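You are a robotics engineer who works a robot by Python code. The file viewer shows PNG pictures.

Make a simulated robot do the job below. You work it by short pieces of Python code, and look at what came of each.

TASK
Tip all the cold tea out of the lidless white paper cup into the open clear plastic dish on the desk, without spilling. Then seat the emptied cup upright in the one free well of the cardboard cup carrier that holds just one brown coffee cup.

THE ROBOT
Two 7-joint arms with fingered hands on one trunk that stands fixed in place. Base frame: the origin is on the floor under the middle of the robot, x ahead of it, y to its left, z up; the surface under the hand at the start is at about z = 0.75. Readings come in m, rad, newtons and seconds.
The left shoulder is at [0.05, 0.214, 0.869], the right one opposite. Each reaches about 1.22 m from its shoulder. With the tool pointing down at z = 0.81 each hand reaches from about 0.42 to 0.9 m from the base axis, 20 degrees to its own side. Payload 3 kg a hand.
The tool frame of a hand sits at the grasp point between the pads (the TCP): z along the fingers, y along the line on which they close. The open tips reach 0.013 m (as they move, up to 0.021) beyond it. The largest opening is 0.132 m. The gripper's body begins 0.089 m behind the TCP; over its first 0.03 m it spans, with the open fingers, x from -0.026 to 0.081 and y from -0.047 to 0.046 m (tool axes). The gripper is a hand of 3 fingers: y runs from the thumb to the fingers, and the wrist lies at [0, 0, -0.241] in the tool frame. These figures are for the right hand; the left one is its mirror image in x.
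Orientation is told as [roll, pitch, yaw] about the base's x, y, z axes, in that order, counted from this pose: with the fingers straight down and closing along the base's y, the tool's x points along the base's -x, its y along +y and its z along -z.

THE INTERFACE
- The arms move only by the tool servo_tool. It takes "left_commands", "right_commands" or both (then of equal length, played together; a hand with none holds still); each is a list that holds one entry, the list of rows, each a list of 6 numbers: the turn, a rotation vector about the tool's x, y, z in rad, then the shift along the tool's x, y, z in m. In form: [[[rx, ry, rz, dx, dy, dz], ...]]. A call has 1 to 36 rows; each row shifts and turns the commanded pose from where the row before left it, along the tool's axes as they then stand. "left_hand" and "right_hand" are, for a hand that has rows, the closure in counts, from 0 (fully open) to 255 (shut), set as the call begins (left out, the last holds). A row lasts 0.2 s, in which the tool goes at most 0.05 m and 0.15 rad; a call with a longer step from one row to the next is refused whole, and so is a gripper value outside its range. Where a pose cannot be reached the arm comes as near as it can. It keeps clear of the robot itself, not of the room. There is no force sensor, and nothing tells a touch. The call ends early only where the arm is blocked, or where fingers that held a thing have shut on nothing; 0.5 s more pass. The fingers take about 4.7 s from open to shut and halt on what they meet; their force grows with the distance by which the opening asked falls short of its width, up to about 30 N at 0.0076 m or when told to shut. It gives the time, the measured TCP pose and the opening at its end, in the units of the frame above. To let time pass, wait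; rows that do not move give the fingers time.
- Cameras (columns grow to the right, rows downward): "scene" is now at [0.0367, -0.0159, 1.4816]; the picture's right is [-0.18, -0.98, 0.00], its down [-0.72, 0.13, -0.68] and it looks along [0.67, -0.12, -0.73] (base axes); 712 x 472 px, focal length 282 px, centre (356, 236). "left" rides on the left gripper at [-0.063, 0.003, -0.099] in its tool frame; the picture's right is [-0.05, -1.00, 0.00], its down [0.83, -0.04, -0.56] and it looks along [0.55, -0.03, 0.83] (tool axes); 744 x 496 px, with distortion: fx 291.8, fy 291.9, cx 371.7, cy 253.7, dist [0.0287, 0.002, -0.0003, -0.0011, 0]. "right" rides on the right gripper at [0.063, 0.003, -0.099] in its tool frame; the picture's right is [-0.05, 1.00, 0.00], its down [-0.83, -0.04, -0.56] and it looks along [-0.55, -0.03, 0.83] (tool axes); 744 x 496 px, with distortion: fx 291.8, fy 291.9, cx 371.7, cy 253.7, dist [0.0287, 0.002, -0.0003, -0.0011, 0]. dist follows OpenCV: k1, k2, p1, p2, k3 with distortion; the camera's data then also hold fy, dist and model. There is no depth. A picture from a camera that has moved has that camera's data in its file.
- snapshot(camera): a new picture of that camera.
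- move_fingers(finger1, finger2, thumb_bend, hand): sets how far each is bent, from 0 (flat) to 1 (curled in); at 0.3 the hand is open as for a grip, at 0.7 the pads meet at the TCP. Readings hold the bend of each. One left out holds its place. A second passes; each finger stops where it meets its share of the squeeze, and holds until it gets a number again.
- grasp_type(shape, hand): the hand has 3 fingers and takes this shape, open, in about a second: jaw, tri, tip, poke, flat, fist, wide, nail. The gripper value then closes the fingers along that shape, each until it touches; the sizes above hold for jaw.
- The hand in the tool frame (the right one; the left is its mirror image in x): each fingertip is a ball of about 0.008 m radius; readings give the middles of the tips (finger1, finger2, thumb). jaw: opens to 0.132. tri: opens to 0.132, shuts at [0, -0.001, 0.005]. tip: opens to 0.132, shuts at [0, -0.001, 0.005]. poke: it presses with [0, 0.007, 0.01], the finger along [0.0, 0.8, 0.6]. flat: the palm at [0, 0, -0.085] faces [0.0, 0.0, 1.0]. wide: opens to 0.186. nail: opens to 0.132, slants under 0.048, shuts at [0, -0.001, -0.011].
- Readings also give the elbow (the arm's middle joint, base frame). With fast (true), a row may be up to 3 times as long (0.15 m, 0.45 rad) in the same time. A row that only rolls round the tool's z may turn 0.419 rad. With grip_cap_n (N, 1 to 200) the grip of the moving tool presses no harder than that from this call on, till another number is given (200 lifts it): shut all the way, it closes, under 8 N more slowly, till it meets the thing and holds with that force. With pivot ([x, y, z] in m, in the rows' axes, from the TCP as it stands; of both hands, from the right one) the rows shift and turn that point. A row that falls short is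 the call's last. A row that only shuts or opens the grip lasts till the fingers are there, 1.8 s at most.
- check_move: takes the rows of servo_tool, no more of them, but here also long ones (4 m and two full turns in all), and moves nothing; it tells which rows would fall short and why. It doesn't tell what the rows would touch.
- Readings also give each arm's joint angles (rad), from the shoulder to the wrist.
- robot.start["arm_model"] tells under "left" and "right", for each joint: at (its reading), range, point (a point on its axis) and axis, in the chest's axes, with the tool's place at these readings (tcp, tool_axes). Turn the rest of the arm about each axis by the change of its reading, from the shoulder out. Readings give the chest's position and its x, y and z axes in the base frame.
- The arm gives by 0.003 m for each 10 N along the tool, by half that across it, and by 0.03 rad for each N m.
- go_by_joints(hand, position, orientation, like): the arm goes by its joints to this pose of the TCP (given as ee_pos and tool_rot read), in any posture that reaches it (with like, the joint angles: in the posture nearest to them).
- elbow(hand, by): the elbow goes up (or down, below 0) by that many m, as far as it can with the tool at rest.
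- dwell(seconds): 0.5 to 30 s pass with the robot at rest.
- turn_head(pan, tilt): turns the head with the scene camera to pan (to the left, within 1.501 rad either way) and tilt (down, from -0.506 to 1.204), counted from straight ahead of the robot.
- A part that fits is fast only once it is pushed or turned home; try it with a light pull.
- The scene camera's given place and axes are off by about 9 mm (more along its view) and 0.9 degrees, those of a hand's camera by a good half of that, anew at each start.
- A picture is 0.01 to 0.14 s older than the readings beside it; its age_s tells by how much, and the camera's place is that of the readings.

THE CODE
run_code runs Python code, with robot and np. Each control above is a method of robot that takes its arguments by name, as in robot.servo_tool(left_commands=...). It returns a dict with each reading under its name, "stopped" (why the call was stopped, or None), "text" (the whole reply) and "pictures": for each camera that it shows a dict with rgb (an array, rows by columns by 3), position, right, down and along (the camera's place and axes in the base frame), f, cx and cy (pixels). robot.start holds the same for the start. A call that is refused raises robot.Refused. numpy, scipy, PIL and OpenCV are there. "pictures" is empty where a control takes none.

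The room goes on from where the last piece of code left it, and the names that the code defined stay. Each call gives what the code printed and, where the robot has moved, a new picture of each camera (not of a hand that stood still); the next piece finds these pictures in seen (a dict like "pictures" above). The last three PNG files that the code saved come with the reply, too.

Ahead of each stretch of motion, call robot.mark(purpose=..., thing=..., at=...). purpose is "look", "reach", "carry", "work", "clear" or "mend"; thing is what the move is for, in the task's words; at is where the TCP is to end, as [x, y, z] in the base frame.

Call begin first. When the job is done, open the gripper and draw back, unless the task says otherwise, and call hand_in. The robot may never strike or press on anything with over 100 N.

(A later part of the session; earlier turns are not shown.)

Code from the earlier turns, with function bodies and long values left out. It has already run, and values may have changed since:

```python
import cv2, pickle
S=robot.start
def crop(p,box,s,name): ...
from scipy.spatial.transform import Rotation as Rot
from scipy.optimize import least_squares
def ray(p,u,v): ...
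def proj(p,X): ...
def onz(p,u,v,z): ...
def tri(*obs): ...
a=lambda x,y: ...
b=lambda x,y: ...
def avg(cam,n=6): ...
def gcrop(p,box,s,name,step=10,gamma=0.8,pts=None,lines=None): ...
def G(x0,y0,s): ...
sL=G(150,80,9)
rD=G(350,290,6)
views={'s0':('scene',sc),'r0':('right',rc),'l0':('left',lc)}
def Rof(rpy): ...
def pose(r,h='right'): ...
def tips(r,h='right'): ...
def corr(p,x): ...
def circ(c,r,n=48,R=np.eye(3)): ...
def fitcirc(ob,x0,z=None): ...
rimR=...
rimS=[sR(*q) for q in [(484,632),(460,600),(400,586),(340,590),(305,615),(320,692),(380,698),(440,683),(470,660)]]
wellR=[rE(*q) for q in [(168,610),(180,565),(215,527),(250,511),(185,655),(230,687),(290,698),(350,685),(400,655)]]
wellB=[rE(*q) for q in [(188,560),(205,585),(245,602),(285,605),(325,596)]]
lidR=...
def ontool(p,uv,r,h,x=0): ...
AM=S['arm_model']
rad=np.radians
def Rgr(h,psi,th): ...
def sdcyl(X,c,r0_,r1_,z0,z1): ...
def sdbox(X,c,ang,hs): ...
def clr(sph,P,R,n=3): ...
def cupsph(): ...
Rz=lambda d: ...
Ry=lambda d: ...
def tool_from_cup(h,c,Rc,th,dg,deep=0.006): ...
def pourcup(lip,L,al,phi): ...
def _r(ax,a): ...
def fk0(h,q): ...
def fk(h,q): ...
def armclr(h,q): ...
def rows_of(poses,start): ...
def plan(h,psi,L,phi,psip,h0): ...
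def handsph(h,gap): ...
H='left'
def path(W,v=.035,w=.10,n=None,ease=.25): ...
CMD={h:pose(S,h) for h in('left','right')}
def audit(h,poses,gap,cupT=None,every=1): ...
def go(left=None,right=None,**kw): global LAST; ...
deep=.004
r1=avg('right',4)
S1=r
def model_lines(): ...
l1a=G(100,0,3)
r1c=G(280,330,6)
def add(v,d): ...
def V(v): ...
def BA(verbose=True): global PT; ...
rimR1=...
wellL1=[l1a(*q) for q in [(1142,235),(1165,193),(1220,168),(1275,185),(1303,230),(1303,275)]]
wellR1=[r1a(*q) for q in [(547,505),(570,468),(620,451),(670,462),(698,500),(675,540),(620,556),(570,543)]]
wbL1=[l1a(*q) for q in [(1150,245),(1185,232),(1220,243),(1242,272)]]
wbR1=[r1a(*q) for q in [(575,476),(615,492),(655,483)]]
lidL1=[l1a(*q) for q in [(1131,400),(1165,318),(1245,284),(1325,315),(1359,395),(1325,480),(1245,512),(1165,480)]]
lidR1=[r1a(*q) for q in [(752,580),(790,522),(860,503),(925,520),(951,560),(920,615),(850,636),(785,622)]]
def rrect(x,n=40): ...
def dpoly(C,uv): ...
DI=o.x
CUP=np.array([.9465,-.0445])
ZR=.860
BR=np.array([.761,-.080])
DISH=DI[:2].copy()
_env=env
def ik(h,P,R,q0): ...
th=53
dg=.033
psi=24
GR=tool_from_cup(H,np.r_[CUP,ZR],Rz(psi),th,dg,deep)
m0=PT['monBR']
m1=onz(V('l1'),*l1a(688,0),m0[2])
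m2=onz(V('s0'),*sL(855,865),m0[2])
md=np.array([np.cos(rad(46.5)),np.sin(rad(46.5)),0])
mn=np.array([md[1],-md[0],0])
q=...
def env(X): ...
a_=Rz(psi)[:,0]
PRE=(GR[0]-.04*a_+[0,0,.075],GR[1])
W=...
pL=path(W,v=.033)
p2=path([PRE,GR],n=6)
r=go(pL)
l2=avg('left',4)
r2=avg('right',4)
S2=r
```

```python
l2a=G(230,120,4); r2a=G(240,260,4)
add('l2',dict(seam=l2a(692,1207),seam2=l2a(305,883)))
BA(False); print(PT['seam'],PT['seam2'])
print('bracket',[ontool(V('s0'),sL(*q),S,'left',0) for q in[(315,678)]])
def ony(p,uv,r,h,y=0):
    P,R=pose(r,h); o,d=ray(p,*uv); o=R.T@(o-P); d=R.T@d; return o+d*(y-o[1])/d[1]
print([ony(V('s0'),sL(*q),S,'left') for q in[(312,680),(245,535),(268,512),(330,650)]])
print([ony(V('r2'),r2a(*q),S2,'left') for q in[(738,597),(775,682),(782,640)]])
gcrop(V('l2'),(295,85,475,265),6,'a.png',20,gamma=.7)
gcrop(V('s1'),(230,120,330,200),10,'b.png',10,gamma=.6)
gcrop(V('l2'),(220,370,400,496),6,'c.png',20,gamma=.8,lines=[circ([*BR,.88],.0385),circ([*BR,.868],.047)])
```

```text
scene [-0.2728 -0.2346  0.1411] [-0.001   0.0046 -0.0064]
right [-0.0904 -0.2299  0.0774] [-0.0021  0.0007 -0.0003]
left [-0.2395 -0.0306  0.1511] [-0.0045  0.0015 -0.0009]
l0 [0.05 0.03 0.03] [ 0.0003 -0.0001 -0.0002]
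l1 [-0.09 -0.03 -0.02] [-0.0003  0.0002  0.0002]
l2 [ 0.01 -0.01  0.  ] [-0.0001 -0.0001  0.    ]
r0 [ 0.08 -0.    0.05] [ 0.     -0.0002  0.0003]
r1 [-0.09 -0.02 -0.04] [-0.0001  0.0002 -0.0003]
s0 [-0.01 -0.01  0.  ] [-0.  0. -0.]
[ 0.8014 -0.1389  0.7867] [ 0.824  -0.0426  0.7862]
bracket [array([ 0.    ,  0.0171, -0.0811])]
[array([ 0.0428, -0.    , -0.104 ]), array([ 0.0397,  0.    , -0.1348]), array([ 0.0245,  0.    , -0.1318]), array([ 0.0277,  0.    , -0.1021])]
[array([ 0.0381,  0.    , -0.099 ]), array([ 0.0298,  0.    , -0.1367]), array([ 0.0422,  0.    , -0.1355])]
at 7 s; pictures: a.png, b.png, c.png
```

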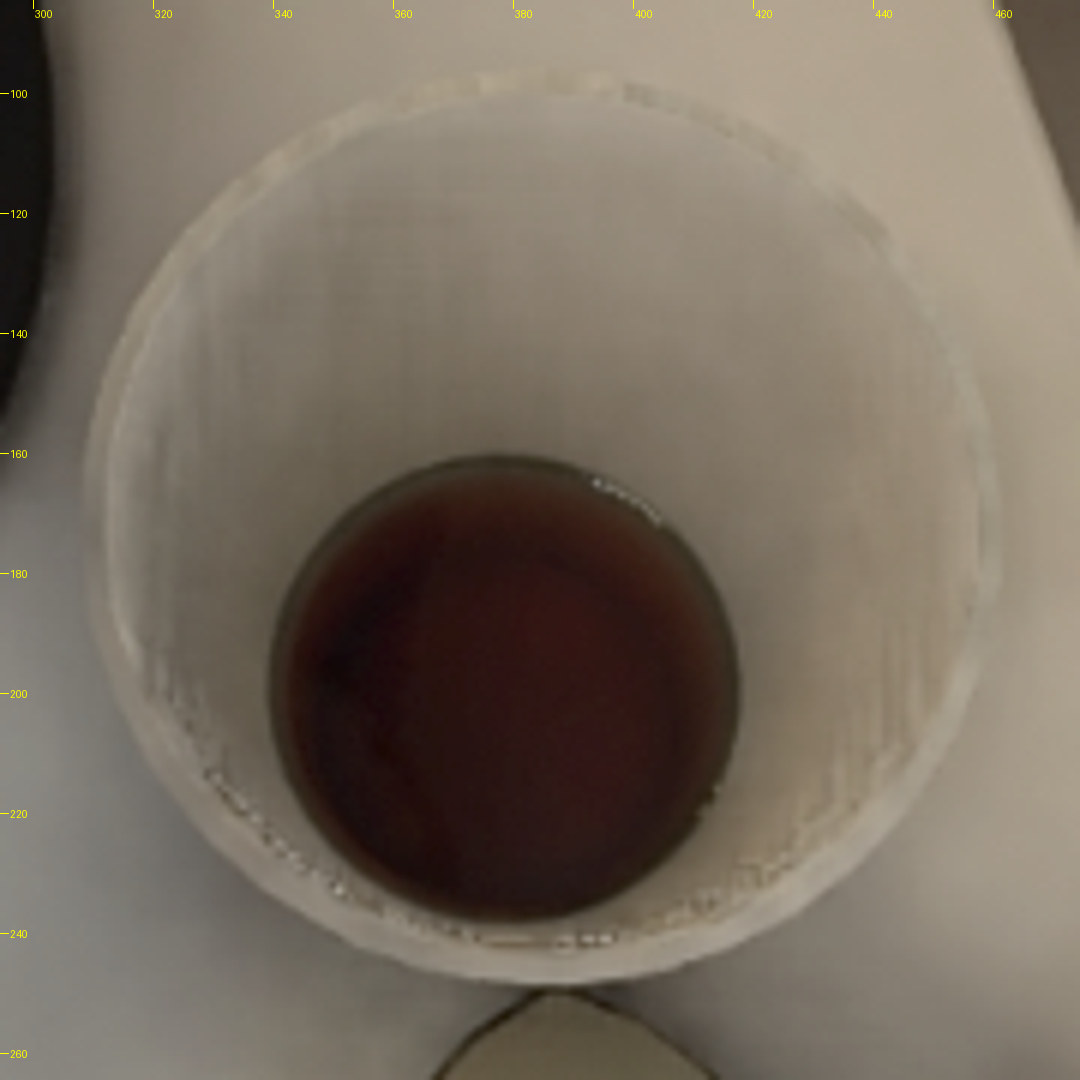

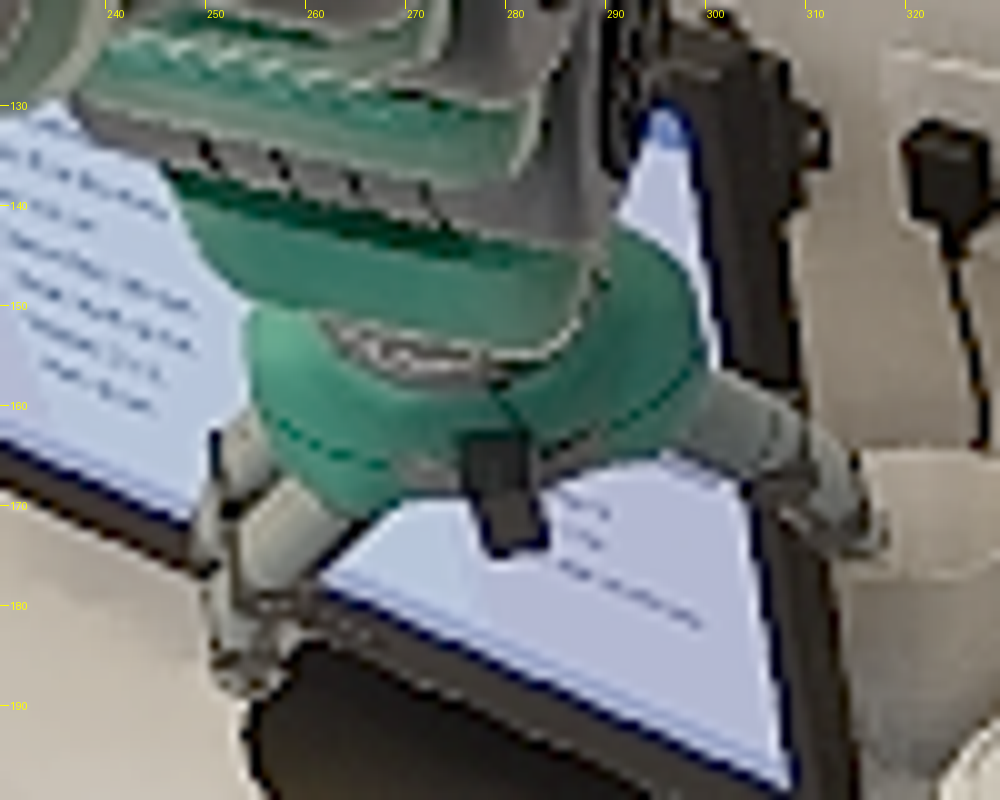

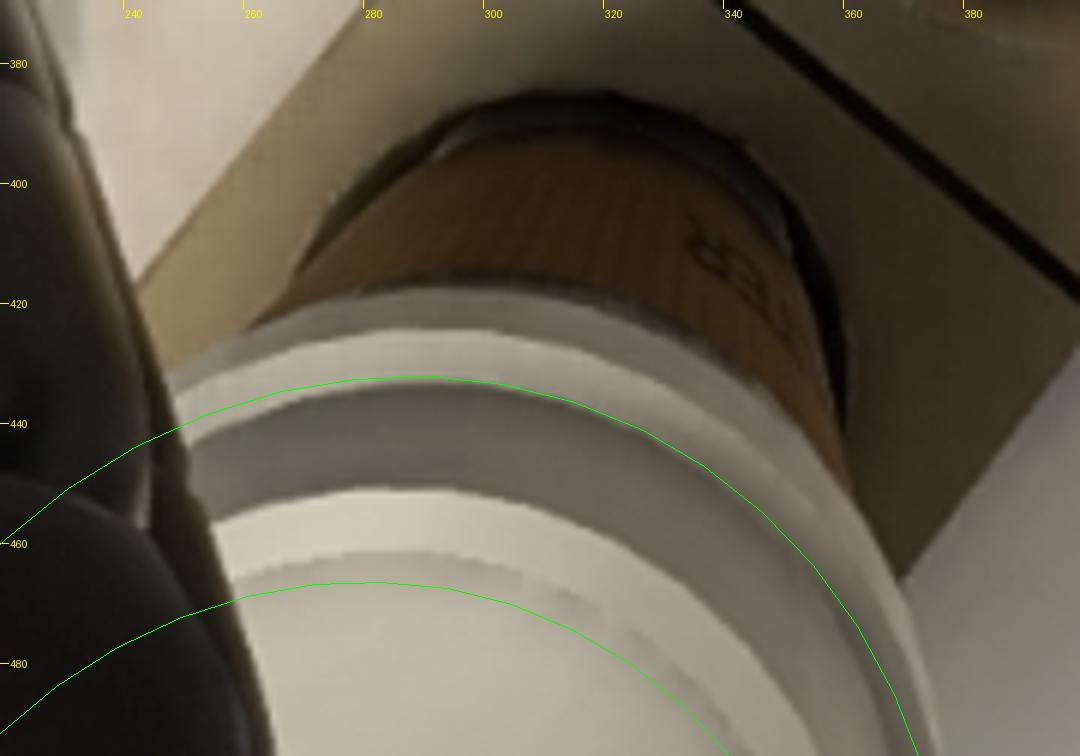

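```python
l2b=G(295,85,6); l2c=G(220,370,6)
rimL2=[l2b(*q) for q in [(95,520),(145,320),(265,175),(410,100),(545,79),(690,105),(875,235),(965,390),(991,530),(945,730),(830,875),(690,950),(550,973),(380,940),(240,855),(140,715)]]
x,e=fitcirc([(V('r0'),rimR),(V('s0'),rimS),(V('r1'),rimR1),(V('l2'),rimL2)],[.93,-.045,.87,.04]); print('rim',x,e)
x2,e=fitcirc([(V('l2'),rimL2)],x,z=x[2]); print('rim l2',x2,e)
tea=[l2b(*q) for q in [(269,685),(335,525),(500,454),(670,522),(740,688),(672,852),(505,923),(340,852)]]
for z in(.775,.785,.795): print('tea',fitcirc([(V('l2'),tea)],[.946,-.045,z,.03],z=z))
wellL2=[l2a(*q) for q in [(477,835),(525,708),(660,648),(795,700),(851,830),(800,968),(665,1026),(530,970)]]
xw,e=fitcirc([(V('r0'),wellR),(V('l1'),wellL1),(V('r1'),wellR1),(V('l2'),wellL2)],[.85,-.11,.786,.03]); print('well',xw,e, fitcirc([(V('l2'),wellL2)],xw,z=.787))
wbL2=[l2a(*q) for q in [(522,805),(555,718),(645,680),(738,715),(773,805),(738,900),(650,937),(560,900)]]
print('wellbottom',fitcirc([(V('r0'),wellB),(V('l1'),wbL1),(V('r1'),wbR1),(V('l2'),wbL2)],[.85,-.11,.752,.03]))
lidL2=[l2c(*q) for q in [(220,522),(400,487),(600,530),(740,635),(820,740)]]
print('lid',fitcirc([(V('r0'),lidR),(V('l1'),lidL1),(V('r1'),lidR1),(V('l2'),lidL2)],[.76,-.08,.88,.04]))
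# cup wall radius from silhouettes
for v,uvs in(('r1',[r1c(560,100),r1c(527,310),r1c(715,100),r1c(768,305)]),('r0',[rD(478,100),rD(488,300),rD(650,55),rD(765,250)])):
    for uv in uvs:
        o,d=ray(V(v),*uv); t=(x[:2]-o[:2])@d[:2]/(d[:2]@d[:2]); X=o+t*d; print(v,round(X[2],3),round(np.linalg.norm(X[:2]-x[:2]),4))
```

```text
rim [ 0.9494 -0.0448  0.8589  0.0428] 0.4823643186012504
rim l2 [ 0.9496 -0.045   0.8589  0.0429] 0.30064409790334234
tea (array([ 0.9544, -0.0438,  0.775 ,  0.0338]), np.float64(0.134178291016686))
tea (array([ 0.9519, -0.0444,  0.785 ,  0.0324]), np.float64(0.1341782993265179))
tea (array([ 0.9495, -0.0449,  0.795 ,  0.0311]), np.float64(0.13417830577372022))
well [ 0.8632 -0.1025  0.7869  0.0373] 0.5231383137914049 (array([ 0.8636, -0.1027,  0.787 ,  0.0375]), np.float64(0.21247437462663307))
wellbottom (array([ 0.863 , -0.1031,  0.7515,  0.0293]), np.float64(0.5135664800656873))
lid (array([ 0.7634, -0.0797,  0.8748,  0.04  ]), np.float64(0.6566993276207586))
r1 0.755 0.0273
r1 0.84 0.0385
r1 0.757 0.0307
r1 0.841 0.0419
r0 0.754 0.0283
r0 0.835 0.0384
r0 0.753 0.0292
r0 0.839 0.0409
at 7 s; pictures: none, as the robot has not moved
```

```python
CUP=np.array([.9495,-.045]); ZR=.8595; RIM=.043; RB=.028; HC=.1095; WELL=np.array([.8634,-.1028]); BR=np.array([.7634,-.0797])
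GR=tool_from_cup(H,np.r_[CUP,ZR],Rz(psi),th,dg,deep)
p2=path([CMD[H],GR],n=7)
audit(H,p2,.132,every=2)
hs=handsph(H,.132)
print([round(float((sdcyl(P+hs[:,:3]@R.T,CUP,RB,RIM+.001,.75,ZR)-hs[:,3]).min()),3) for P,R in p2])
t=robot.check_move(left_commands=[rows_of(p2,CMD['left'])])['text']; print(t)
if t.startswith('every row'):
    robot.mark(purpose='reach',thing='lidless white paper cup',at=[float(v) for v in GR[0]])
    r=go(p2)
    l3=avg('left',3); r3=avg('right',3); S3=r
    views.update(l3=('left',l3),r3=('right',r3))
    gcrop(V('l3'),(120,60,640,440),2,'a.png',20,lines=[circ([*CUP,ZR],RIM),circ([*CUP,.795],.0311)])
    gcrop(V('r3'),(300,260,520,496),4,'b.png',20,gamma=.6)
```

```text
0 [ 0.91  -0.061  0.901] [-0.12  0.47 -0.25 -0.01 -0.48  0.47  2.61] 0.0 ('hump', 0.02) ('monitor', 0.056) 
2 [ 0.924 -0.055  0.875] [-0.15  0.5  -0.22 -0.03 -0.51  0.46  2.58] 0.0 ('hump', 0.021) ('monitor', 0.048) 
4 [ 0.939 -0.049  0.846] [-0.22  0.53 -0.16 -0.06 -0.54  0.47  2.53] 0.0 ('hump', 0.025) ('monitor', 0.041) 
6 [ 0.947 -0.046  0.83 ] [-0.34  0.55 -0.08 -0.08 -0.52  0.46  2.47] 0.0 ('hump', 0.031) ('monitor', 0.038) 
[0.046, 0.036, 0.027, 0.021, 0.015, 0.009, 0.006]
every row is in reach
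left fingertips at the last pose, as now bent (base frame): [[0.929, 0.028, 0.833], [0.911, 0.02, 0.819], [0.98, -0.113, 0.827]]
left t 8.8 stopped None pos [ 0.9468 -0.0444  0.8311] err [-0.0005  0.0016  0.0014] [-0.23 -0.05 -0.05] gap 0.1319 q [-0.276, 0.553, -0.12, -0.077, -0.531, 0.464, 2.489]
at 9 s; pictures: scene, left, a.png, b.png
```

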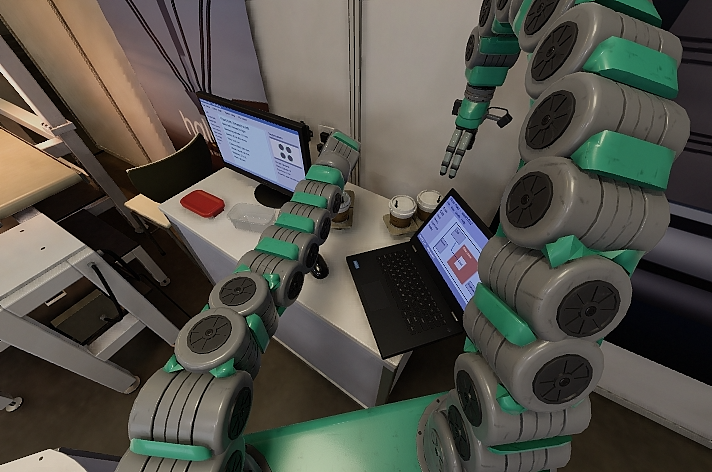

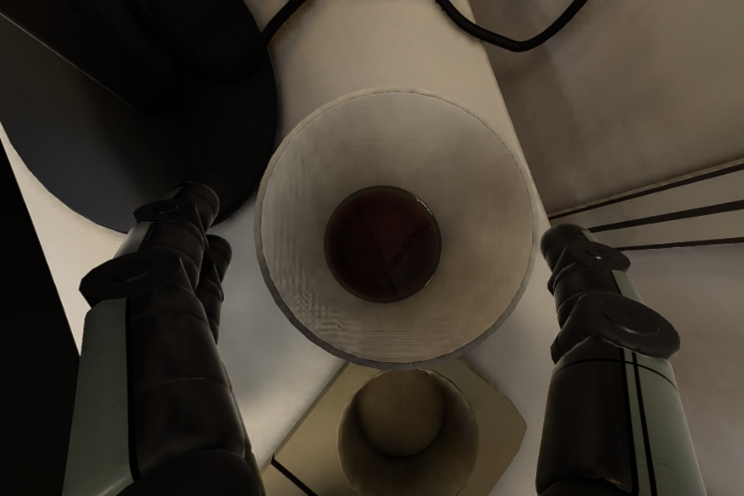

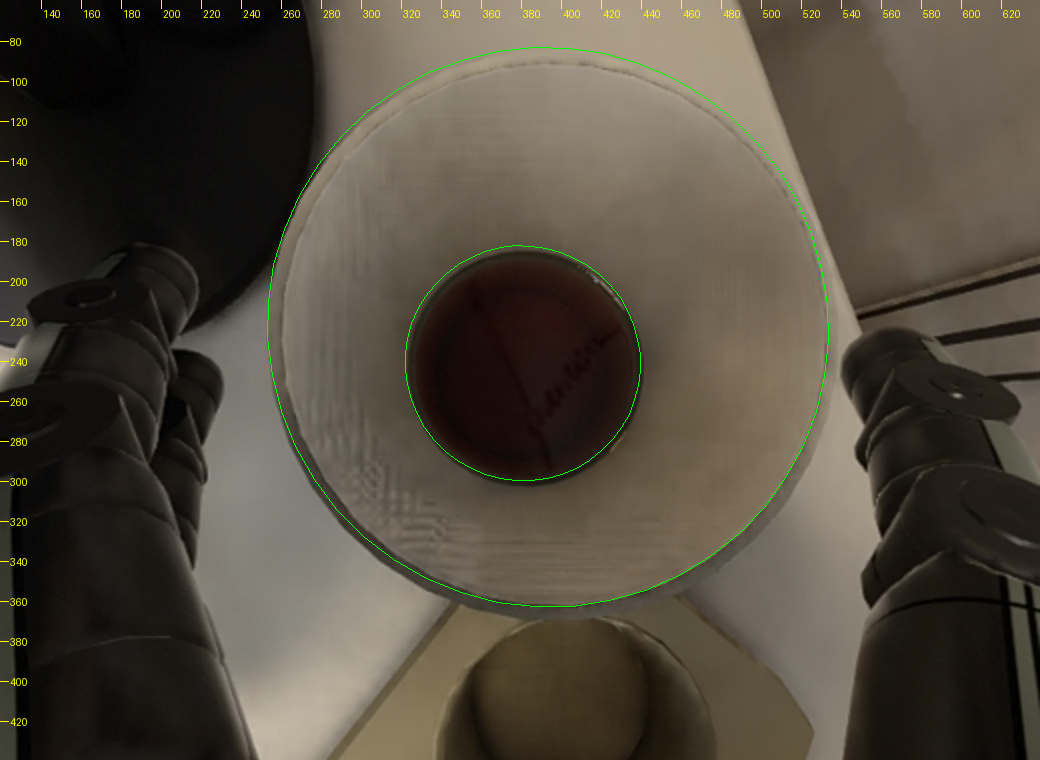

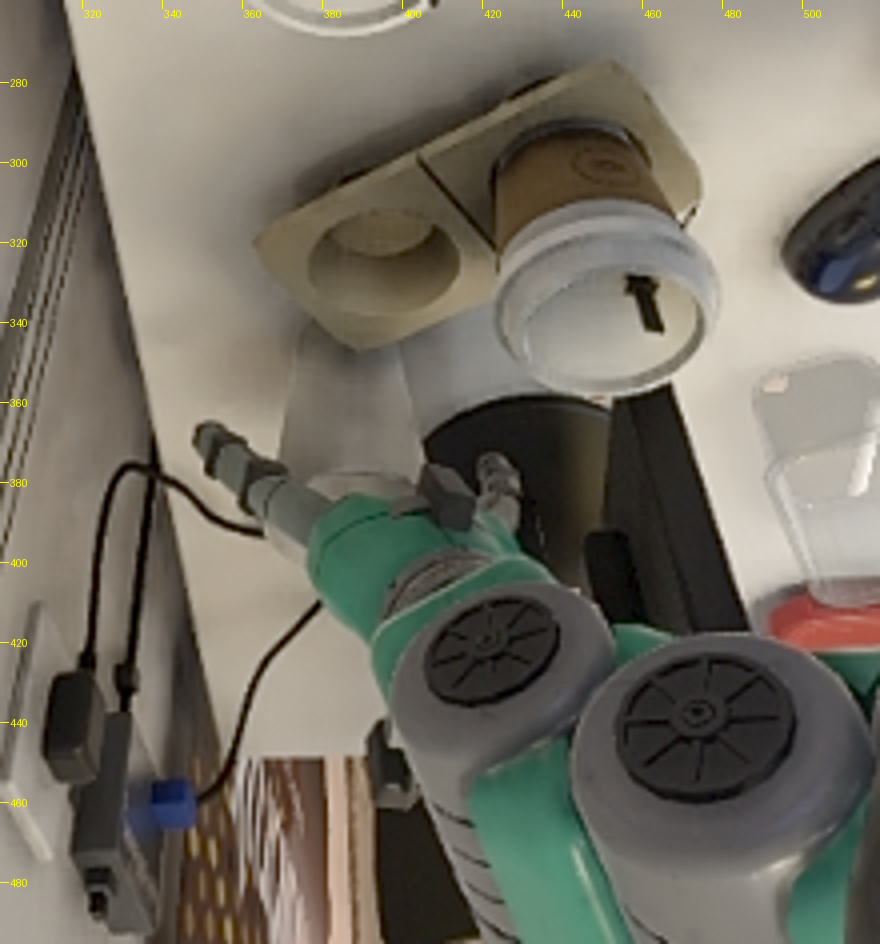

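```python
r=go([CMD[H]]*6,left_hand=255,grip_cap_n=10)
print(r['left_bend'],r['left_fingertips'])
l4=avg('left',3); r4=avg('right',3); S4=robot.snapshot(camera='left'); print(S4['text'])
views.update(l4=('left',l4),r4=('right',r4))
gcrop(V('l4'),(120,60,640,440),2,'a.png',20,lines=[circ([*CUP,ZR],RIM),circ([*CUP,.795],.0311)])
gcrop(V('r4'),(300,260,520,496),4,'b.png',20,gamma=.6)
```

```text
left t 13.2 stopped None pos [ 0.9468 -0.0445  0.8306] err [-0.0005  0.0015  0.0009] [-0.18 -0.16  0.01] gap 0.0629 q [-0.274, 0.553, -0.12, -0.077, -0.532, 0.463, 2.489]
[0.52, 0.53, 0.49] [[-0.0127, 0.0386, 0.0049], [0.0114, 0.0358, 0.0053], [-0.0009, -0.0429, 0.0046]]
taken
at 13 s; pictures: scene, left, a.png, b.png
```

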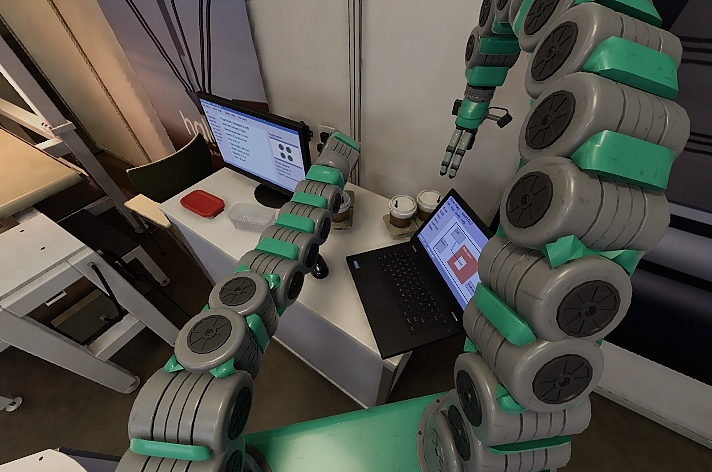

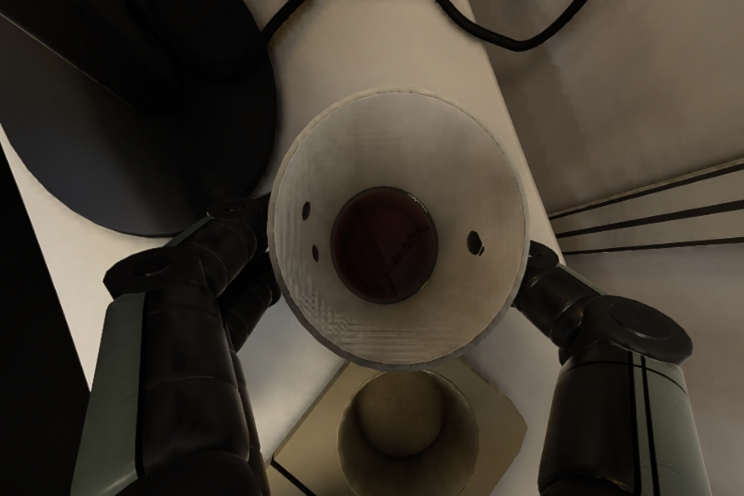

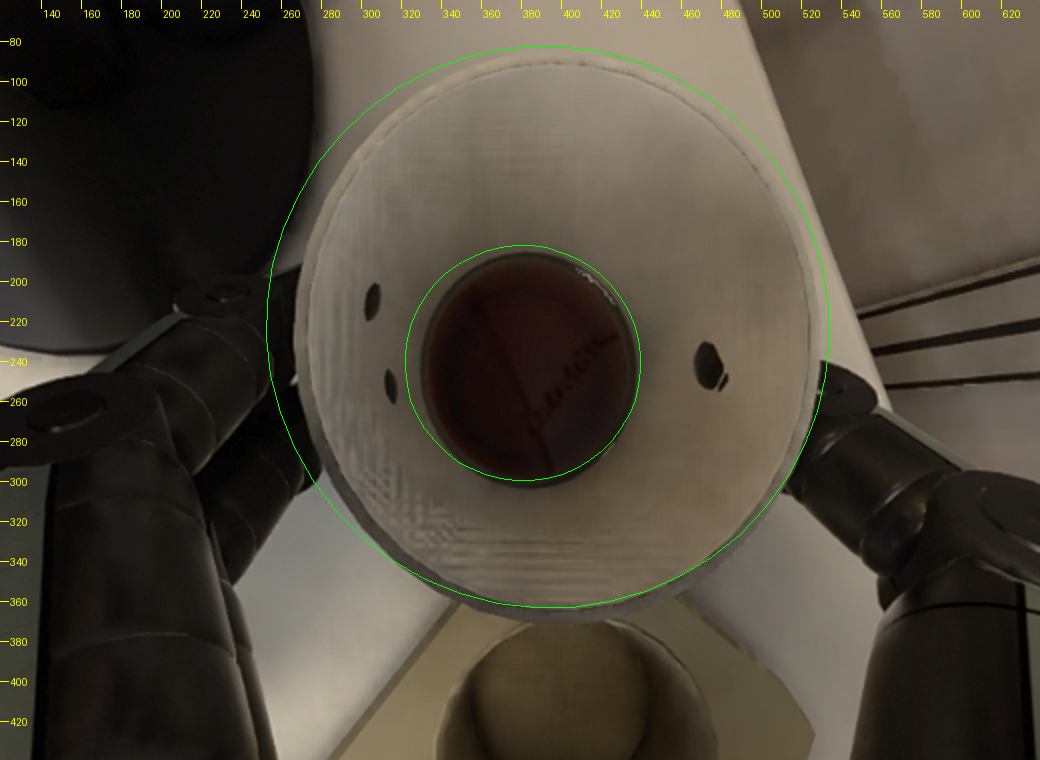

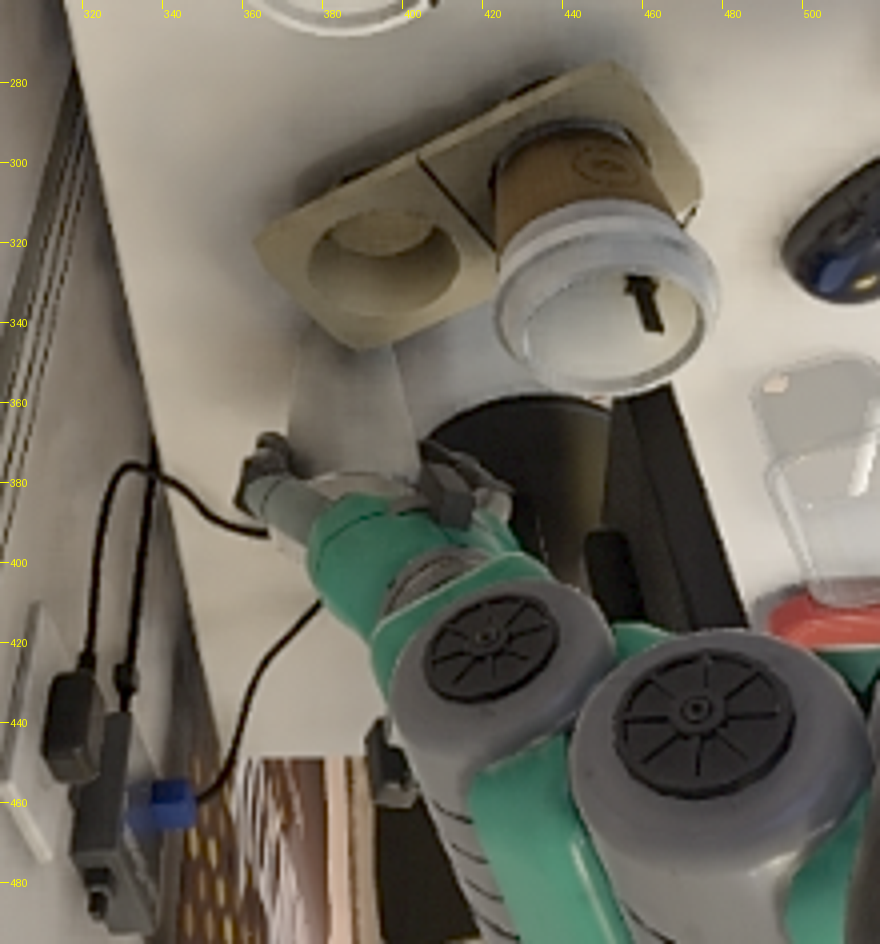

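```python
r=go([CMD[H]]*2,grip_cap_n=6)
print(r['left_bend'],r['left_fingertips']); S5=r
l5=avg('left',3); views.update(l5=('left',l5))
print([ontool(V('l4'),q,r,'left',x) for q,x in [((635,325),-.012),((538,255),-.011),((155,265),-.024),((233,207),-.023)]])
print([ontool(V('l3'),q,r,'left',x) for q,x in [((630,318),-.012),((598,253),-.011),((130,270),-.024),((165,208),-.023)]])
gcrop(V('l5'),(120,60,640,440),2,'a.png',20,lines=[circ([*CUP,ZR],RIM),circ([*CUP,.795],.0311)])
```

```text
left t 14.1 stopped None pos [ 0.9469 -0.0445  0.8308] err [-0.0004  0.0015  0.0011] [-0.18 -0.16  0.01] gap 0.064 q [-0.274, 0.553, -0.12, -0.077, -0.532, 0.463, 2.489]
[0.52, 0.53, 0.49] [[-0.0127, 0.0386, 0.0049], [0.0118, 0.0372, 0.0047], [-0.0009, -0.0429, 0.0046]]
[array([-0.012 , -0.0543, -0.0546]), array([-0.011 , -0.0467, -0.0256]), array([-0.024 ,  0.0482, -0.0547]), array([-0.023 ,  0.0448, -0.0257])]
[array([-0.012 , -0.0551, -0.0525]), array([-0.011 , -0.0674, -0.023 ]), array([-0.024 ,  0.0519, -0.0565]), array([-0.023 ,  0.0619, -0.0282])]
at 14 s; pictures: scene, a.png
```

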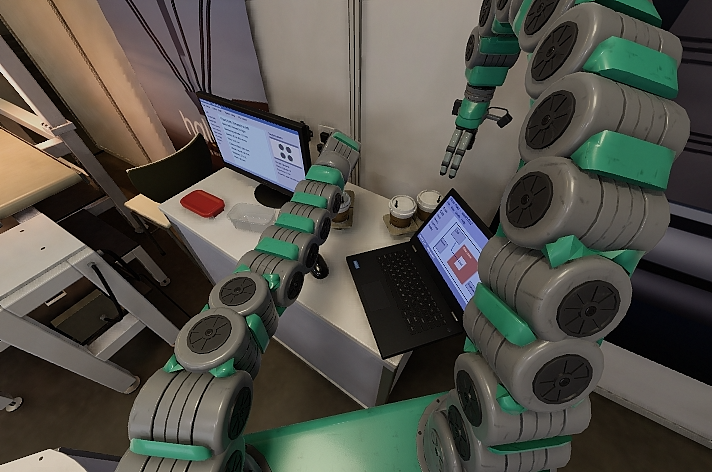

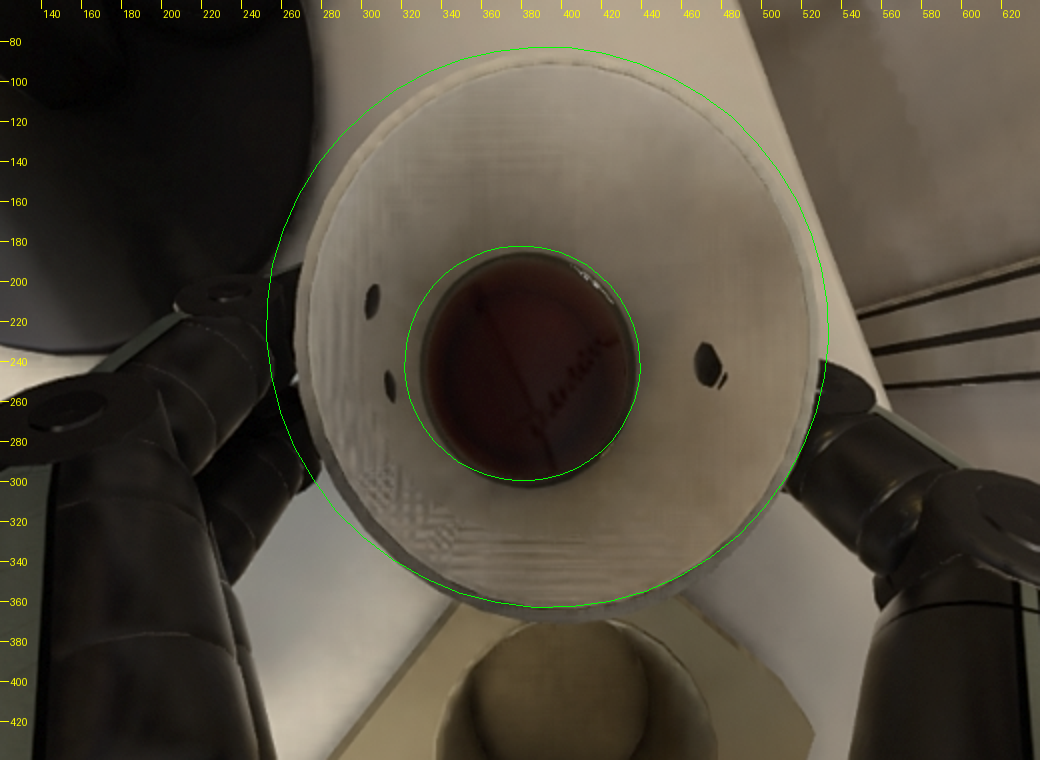

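```python
r=go([CMD[H]]*2,left_hand=255,grip_cap_n=5)
print(r['text']); S5=r
l5=avg('left',3); views.update(l5=('left',l5))
gcrop(V('l5'),(120,60,640,440),2,'a.png',20,lines=[circ([*CUP,ZR],RIM),circ([*CUP,.795],.0311)])
```

```text
left t 14.8 stopped None pos [ 0.9469 -0.0445  0.8306] err [-0.0004  0.0015  0.0009] [-0.18 -0.16  0.06] gap 0.0648 q [-0.274, 0.553, -0.12, -0.077, -0.532, 0.463, 2.489]
time_s: 14.8
left_ee_pos: [0.9469, -0.0445, 0.8306]
left_tool_rot: [-0.005, -0.647, 0.423]
left_finger_gap: 0.0648
left_shape: jaw
left_bend: [0.51, 0.53, 0.49]
left_fingertips: [[-0.0122, 0.0395, 0.0048], [0.0118, 0.0372, 0.0047], [0.0008, -0.045, 0.0039]]
left_joint angles: [-0.274, 0.553, -0.12, -0.077, -0.532, 0.463, 2.489]
left_elbow: [0.5596, -0.0131, 1.047]
right_ee_pos: [0.61, -0.3845, 1.0855]
right_tool_rot: [0.001, -0.001, 0.785]
right_finger_gap: 0.1315
right_shape: jaw
right_bend: [0.3, 0.3, 0.3]
right_fingertips: [[0.0123, 0.0741, 0.0048], [-0.0121, 0.0736, 0.0043], [0.001, -0.0747, 0.0041]]
right_joint angles: [0.07, 0.168, 0.147, 0.239, -0.257, 0.553, -2.592]
right_elbow: [0.3676, -0.3285, 1.41]
left joints allow a turn about the tool's z of: [5.411, -0.524]
chest position: [-0.0004, -0.0009, 0.9533]
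chest axes: [[1.0, 0.0, 0.0], [0.0, 1.0, 0.0], [0.0, 0.0, 1.0]]
head pan, tilt: [-0.182, 0.824]
at 15 s; pictures: scene, a.png
```

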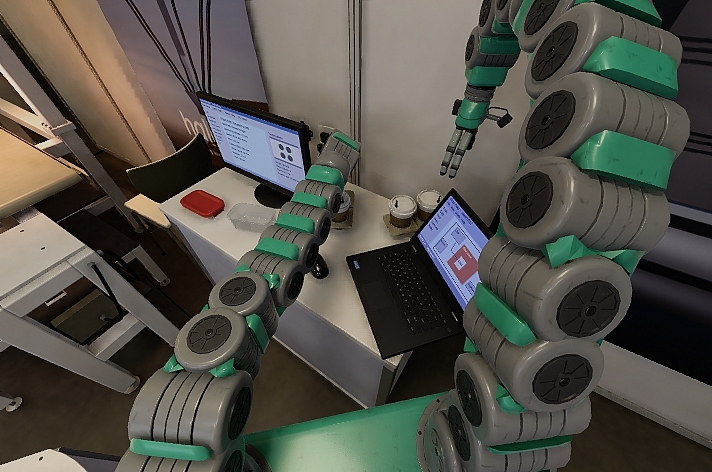

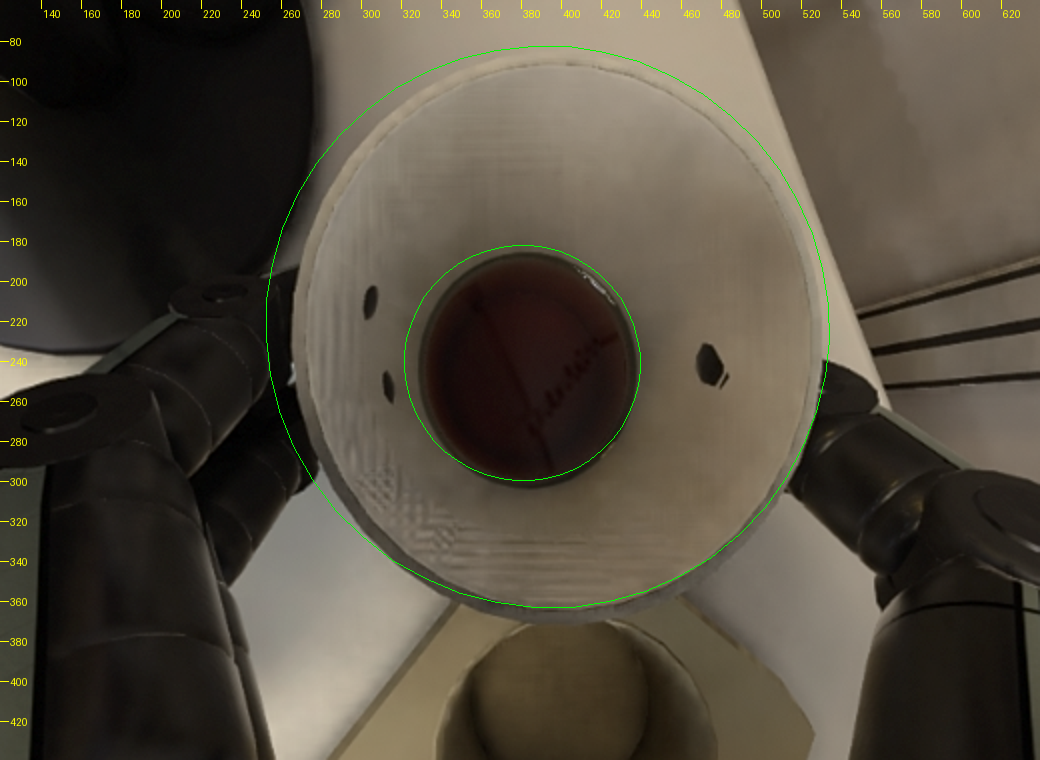

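```python
def handsph(h,gap):
    m=1 if h=='right' else -1; L=[]
    yt=gap/2+.008; k=(.074-yt)
    ch=np.array([[.031,-.09],[.055-.03*k,-.053],[.068-.62*k,-.022],[yt,.005]])
    for x,sg in((.012,1),(-.012,1),(0,-1)):
        for i in range(3):
            for t in np.linspace(0,1,6):
                p=ch[i]*(1-t)+ch[i+1]*t; r=[.012,.013,.011,.0085]; L.append([x,sg*p[0],p[1],r[i]*(1-t)+r[i+1]*t])
    for y in np.linspace(-.033,.033,7):
        for x in(-.014,.014):
            for z in(-.101,-.12): L.append([x,y,z,.015])
    L+= [[m*.066,0,-.105,.018],[m*.045,0,-.11,.014]]+[[-m*.037,0,z,.007] for z in(-.105,-.118,-.131)]
    for z in(-.15,-.17,-.19): L.append([0,0,z,.033])
    L.append([0,0,-.23,.06]); return np.array(L)
def tea_centre(p):
    g=cv2.GaussianBlur(p['rgb'].astype(float)[...,1],(0,0),1); m=(g<.5*(g[244,383]+g[170,385])*.8).astype(np.uint8)
    n,lab,st,ce=cv2.connectedComponentsWithStats(m); i=lab[244,383]; return ce[i],st[i]
print(tea_centre(l5),tea_centre(l3))
P5,R5=pose(S5,H)
cr=onz(V('l5'),398.3,229.5,ZR); ct=onz(V('l5'),*tea_centre(l5)[0],.795); print(cr,ct, onz(V('l3'),396.5,228.5,ZR),onz(V('l3'),*tea_centre(l3)[0],.795))
cupT=(R5.T@(cr-P5),R5.T@Rz(psi)); print(cupT)
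CS=cupsph()
g=np.mgrid[-.042:.042:85j,-.042:.042:85j,0:.1045:105j].reshape(3,-1).T; g=g[np.hypot(g[:,0],g[:,1])<.0265+(.0412-.0265)*g[:,2]/.1045]
print('vol',(g[:,2]<.04).sum()/1e3,[(al,round(((g-[.0412,0,.1045])@Ry(al)[2]<0).sum()/1e3)) for al in(45,50,55,60,65,70,75,80)])
def tfc(c,Rc):
    R=Rc@cupT[1].T; return np.array(c)-R@cupT[0],R
hs=handsph(H,.066)
for L,phi in[(70,58),(70,50),(70,42)]:
    q=np.array([0,.3,.1,.3,.6,.3,1.6]); print(L,phi)
    for al,zl in[(45,.87),(60,.85),(75,.845),(90,.845),(100,.845),(112,.845)]:
        lip=np.r_[DISH-.02*Rz(67)[:2,0],zl]; c,Rc=pourcup(lip,L,al,phi); P,R=tfc(c,Rc)
        q,e1,e2=ik(H,P,R,q); print('  ',al,q.round(2),round(e1,3),clr(hs,P,R,2),clr(CS,c,Rc,2),armclr(H,q))
```

```text
(array([382.9553, 245.4656]), array([  329,   187,   109,   118, 10009], dtype=int32)) (array([381.943 , 244.3917]), array([  324,   186,   118,   118, 10785], dtype=int32))
[ 0.9473 -0.0471  0.8595] [ 0.9476 -0.047   0.795 ] [ 0.9474 -0.0463  0.8595] [ 0.9478 -0.0462  0.795 ]
(array([-0.0169, -0.0026, -0.0235]), array([[-0.7979, -0.0033, -0.6028],
       [-0.0011,  1.    , -0.004 ],
       [ 0.6028, -0.0025, -0.7979]]))
vol 107.916 [(45, 202), (50, 175), (55, 145), (60, 110), (65, 75), (70, 45), (75, 20), (80, 3)]
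70 58
   45 [-0.01  0.27  0.17  0.34  0.56  0.26  1.37] 0.0 [('dish', 0.026), ('monitor', 0.063)] [('dish', 0.006), ('mouse', 0.032)] ('monitor', 0.192)
   60 [-0.03  0.31  0.25  0.29  0.64  0.35  1.35] 0.0 [('dish', 0.014), ('monitor', 0.067)] [('dish', 0.009), ('mouse', 0.032)] ('dish', 0.176)
   75 [-0.05  0.36  0.3   0.24  0.76  0.45  1.4 ] 0.0 [('dish', 0.015), ('monitor', 0.073)] [('dish', 0.022), ('monitor', 0.05)] ('dish', 0.147)
   90 [-0.04  0.42  0.33  0.19  0.94  0.55  1.49] 0.0 [('dish', 0.022), ('monitor', 0.08)] [('dish', 0.03), ('monitor', 0.053)] ('dish', 0.121)
   100 [-0.02  0.46  0.33  0.16  1.1   0.6   1.58] 0.0 [('dish', 0.021), ('red', 0.07)] [('dish', 0.03), ('monitor', 0.057)] ('red', 0.093)
   112 [0.04 0.5  0.3  0.14 1.32 0.65 1.69] 0.0 [('dish', 0.016), ('red', 0.05)] [('dish', 0.03), ('monitor', 0.062)] ('red', 0.057)
70 50
   45 [0.04 0.27 0.08 0.33 0.56 0.27 1.59] 0.0 [('dish', 0.029), ('monitor', 0.06)] [('dish', 0.006), ('mouse', 0.032)] ('monitor', 0.177)
   60 [0.03 0.31 0.17 0.29 0.63 0.35 1.54] 0.0 [('dish', 0.016), ('monitor', 0.064)] [('dish', 0.009), ('mouse', 0.032)] ('dish', 0.185)
   75 [0.01 0.36 0.24 0.23 0.74 0.45 1.57] 0.0 [('dish', 0.017), ('monitor', 0.069)] [('dish', 0.022), ('monitor', 0.05)] ('dish', 0.157)
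   90 [0.01 0.42 0.28 0.18 0.91 0.55 1.66] 0.0 [('dish', 0.024), ('monitor', 0.076)] [('dish', 0.03), ('monitor', 0.053)] ('dish', 0.131)
   100 [0.03 0.46 0.28 0.14 1.07 0.6  1.74] 0.0 [('dish', 0.027), ('red', 0.071)] [('dish', 0.03), ('monitor', 0.056)] ('red', 0.102)
   112 [0.08 0.51 0.26 0.12 1.29 0.65 1.86] 0.0 [('dish', 0.021), ('red', 0.051)] [('dish', 0.03), ('monitor', 0.062)] ('red', 0.064)
70 42
   45 [0.09 0.27 0.01 0.31 0.54 0.29 1.81] 0.0 [('dish', 0.032), ('monitor', 0.058)] [('dish', 0.006), ('mouse', 0.032)] ('monitor', 0.16)
   60 [0.07 0.32 0.11 0.27 0.61 0.37 1.75] 0.0 [('dish', 0.018), ('monitor', 0.062)] [('dish', 0.009), ('mouse', 0.032)] ('monitor', 0.183)
   75 [0.06 0.36 0.18 0.22 0.72 0.46 1.76] 0.0 [('dish', 0.02), ('monitor', 0.067)] [('dish', 0.022), ('monitor', 0.05)] ('dish', 0.167)
   90 [0.06 0.42 0.22 0.16 0.88 0.56 1.84] 0.0 [('dish', 0.027), ('monitor', 0.073)] [('dish', 0.03), ('monitor', 0.053)] ('dish', 0.139)
   100 [0.08 0.47 0.23 0.12 1.05 0.62 1.92] 0.0 [('dish', 0.031), ('red', 0.072)] [('dish', 0.03), ('monitor', 0.057)] ('red', 0.112)
   112 [0.14 0.52 0.21 0.08 1.28 0.66 2.05] 0.0 [('dish', 0.023), ('red', 0.051)] [('dish', 0.03), ('monitor', 0.062)] ('red', 0.071)
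at 15 s; pictures: none, as the robot has not moved
```

```python
L=72; phi=54
LIP=DISH-.02*Rz(67)[:2,0]
def pp(al,zl,lip=None): return tfc(*pourcup(np.r_[LIP if lip is None else lip,zl],L,al,phi))
up=lambda xyz,ps:(np.array(xyz),Rz(ps)@cupT[1].T)
LF=(CMD[H][0]+[0,0,.055],CMD[H][1])
pa=path([CMD[H],LF],n=6)
W=[LF,up([.885,-.085,.965],24),up([.80,-.108,1.005],22),up([.715,-.06,1.01],18),up([.69,.04,.995],16),pp(15,.955,LIP-[.035,.04]),pp(45,.880)]
pb=path(W,v=.025,w=.07,ease=.15); print(len(pb))
pc=path([pb[-1],pp(60,.855),pp(75,.846),pp(90,.843),pp(106,.843)],n=30,ease=.12)
audit(H,pa+pb+pc,.066,cupT,every=2)
allp=pa+pb+pc
print(robot.check_move(left_commands=[rows_of(allp[1::2]+[allp[-1]],CMD['left'])])['text'])
```

```text
34
0 [ 0.947 -0.046  0.834] [-0.34  0.55 -0.07 -0.08 -0.51  0.46  2.46] 0.0 ('monitor', 0.034) ('monitor', 0.038) ('carrier', -0.002)
2 [ 0.947 -0.046  0.857] [-0.41  0.54 -0.02 -0.08 -0.49  0.47  2.42] 0.001 ('monitor', 0.034) ('monitor', 0.037) ('carrier', 0.0)
4 [ 0.947 -0.046  0.881] [-0.42  0.53 -0.02 -0.08 -0.49  0.48  2.41] 0.002 ('monitor', 0.034) ('monitor', 0.036) ('carrier', 0.013)
6 [ 0.946 -0.047  0.887] [-0.42  0.53 -0.02 -0.08 -0.49  0.48  2.4 ] 0.002 ('monitor', 0.035) ('monitor', 0.037) ('carrier', 0.019)
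8 [ 0.937 -0.054  0.902] [-0.43  0.52 -0.02 -0.08 -0.49  0.49  2.41] 0.0 ('hump', 0.04) ('monitor', 0.045) ('carrier', 0.034)
10 [ 0.916 -0.067  0.932] [-0.43  0.56 -0.05 -0.16 -0.52  0.56  2.34] 0.0 ('monitor', 0.042) ('monitor', 0.061) ('carrier', 0.064)
12 [ 0.885 -0.085  0.965] [-0.45  0.57 -0.07 -0.22 -0.58  0.62  2.29] 0.0 ('monitor', 0.035) ('monitor', 0.092) ('brown', 0.049)
14 [ 0.844 -0.102  0.99 ] [-0.49  0.59 -0.09 -0.28 -0.67  0.67  2.21] 0.0 ('monitor', 0.039) ('monitor', 0.131) ('brown', 0.033)
16 [ 0.798 -0.108  1.005] [ 0.01  0.58 -0.51 -0.23 -0.89  0.68  2.37] 0.0 ('monitor', 0.048) ('monitor', 0.165) ('brown', 0.038)
18 [ 0.752 -0.092  1.01 ] [ 0.45  0.26 -0.63  0.03  0.16  0.48  2.74] 0.0 ('monitor', 0.058) ('monitor', 0.185) ('brown', 0.033)
20 [ 0.714 -0.058  1.01 ] [ 0.26  0.12 -0.62  0.22  0.63  0.34  2.42] 0.0 ('monitor', 0.069) ('monitor', 0.196) ('brown', 0.032)
22 [ 0.691 -0.012  1.007] [ 0.08  0.09 -0.58  0.33  0.73  0.28  2.18] 0.0 ('monitor', 0.09) ('monitor', 0.2) ('brown', 0.054)
24 [0.689 0.036 0.996] [ 0.    0.09 -0.51  0.39  0.74  0.23  2.01] 0.0 ('monitor', 0.076) ('monitor', 0.192) ('monitor', 0.058)
26 [0.709 0.077 0.975] [ 0.02  0.12 -0.41  0.41  0.72  0.19  1.89] 0.0 ('monitor', 0.062) ('monitor', 0.166) ('monitor', 0.06)
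28 [0.74  0.107 0.948] [ 0.07  0.16 -0.31  0.4   0.7   0.17  1.79] 0.0 ('monitor', 0.057) ('monitor', 0.144) ('monitor', 0.06)
30 [0.764 0.128 0.925] [ 0.1   0.19 -0.21  0.39  0.68  0.18  1.7 ] 0.0 ('monitor', 0.054) ('monitor', 0.142) ('dish', 0.034)
32 [0.778 0.142 0.909] [ 0.11  0.22 -0.13  0.37  0.68  0.2   1.61] 0.0 ('monitor', 0.054) ('monitor', 0.153) ('dish', 0.02)
34 [0.784 0.149 0.898] [ 0.11  0.24 -0.05  0.36  0.69  0.22  1.54] 0.0 ('dish', 0.05) ('monitor', 0.167) ('dish', 0.016)
36 [0.785 0.153 0.892] [0.11 0.26 0.   0.35 0.71 0.25 1.49] 0.0 ('dish', 0.041) ('monitor', 0.178) ('dish', 0.015)
38 [0.786 0.155 0.889] [0.11 0.26 0.03 0.34 0.72 0.26 1.47] 0.0 ('dish', 0.037) ('monitor', 0.183) ('dish', 0.015)
40 [0.786 0.155 0.888] [0.11 0.27 0.03 0.34 0.72 0.26 1.47] 0.0 ('dish', 0.037) ('monitor', 0.185) ('dish', 0.015)
42 [0.786 0.155 0.885] [0.11 0.27 0.05 0.33 0.73 0.28 1.46] 0.0 ('dish', 0.033) ('monitor', 0.189) ('dish', 0.014)
44 [0.786 0.156 0.881] [0.1  0.28 0.08 0.32 0.74 0.3  1.44] 0.0 ('dish', 0.028) ('monitor', 0.195) ('dish', 0.014)
46 [0.787 0.158 0.877] [0.1  0.3  0.11 0.31 0.76 0.32 1.43] 0.0 ('dish', 0.022) ('dish', 0.193) ('dish', 0.014)
48 [0.787 0.159 0.875] [0.1  0.31 0.13 0.3  0.78 0.35 1.43] 0.0 ('dish', 0.019) ('dish', 0.182) ('dish', 0.014)
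50 [0.788 0.161 0.875] [0.1  0.32 0.15 0.29 0.8  0.37 1.44] 0.0 ('dish', 0.017) ('dish', 0.172) ('dish', 0.016)
52 [0.788 0.163 0.876] [0.09 0.34 0.17 0.27 0.82 0.4  1.45] 0.0 ('dish', 0.016) ('dish', 0.163) ('dish', 0.02)
54 [0.789 0.165 0.878] [0.09 0.35 0.19 0.26 0.85 0.43 1.46] 0.0 ('dish', 0.017) ('dish', 0.153) ('dish', 0.024)
56 [0.79  0.168 0.88 ] [0.08 0.37 0.21 0.24 0.88 0.46 1.48] 0.0 ('dish', 0.018) ('dish', 0.144) ('dish', 0.028)
58 [0.791 0.171 0.882] [0.08 0.39 0.23 0.23 0.92 0.49 1.51] 0.0 ('dish', 0.019) ('dish', 0.135) ('dish', 0.029)
60 [0.792 0.174 0.883] [0.07 0.4  0.24 0.21 0.96 0.52 1.54] 0.0 ('dish', 0.02) ('dish', 0.127) ('dish', 0.028)
62 [0.793 0.177 0.885] [0.07 0.42 0.26 0.2  1.01 0.54 1.57] 0.0 ('dish', 0.022) ('red', 0.117) ('dish', 0.028)
64 [0.794 0.18  0.887] [0.06 0.44 0.27 0.19 1.07 0.57 1.6 ] 0.0 ('dish', 0.022) ('red', 0.103) ('dish', 0.028)
66 [0.795 0.184 0.889] [0.07 0.46 0.27 0.17 1.14 0.59 1.64] 0.0 ('dish', 0.021) ('red', 0.09) ('dish', 0.028)
68 [0.796 0.186 0.89 ] [0.07 0.47 0.27 0.17 1.18 0.6  1.67] 0.0 ('dish', 0.02) ('red', 0.082) ('dish', 0.028)
69 [0.796 0.186 0.89 ] [0.07 0.47 0.27 0.17 1.18 0.6  1.67] 0.0 ('dish', 0.02) ('red', 0.081) ('dish', 0.028)
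left hand would fall short: row 3, 4 (row 3: the arm can't take that pose from this posture; short by 0.016 m and 0.0 rad; another posture of the arm reaches the last pose)
left fingertips at the last pose, as now bent (base frame): [[0.781, 0.183, 0.852], [0.764, 0.178, 0.868], [0.824, 0.184, 0.924]]
at 15 s; pictures: scene
```

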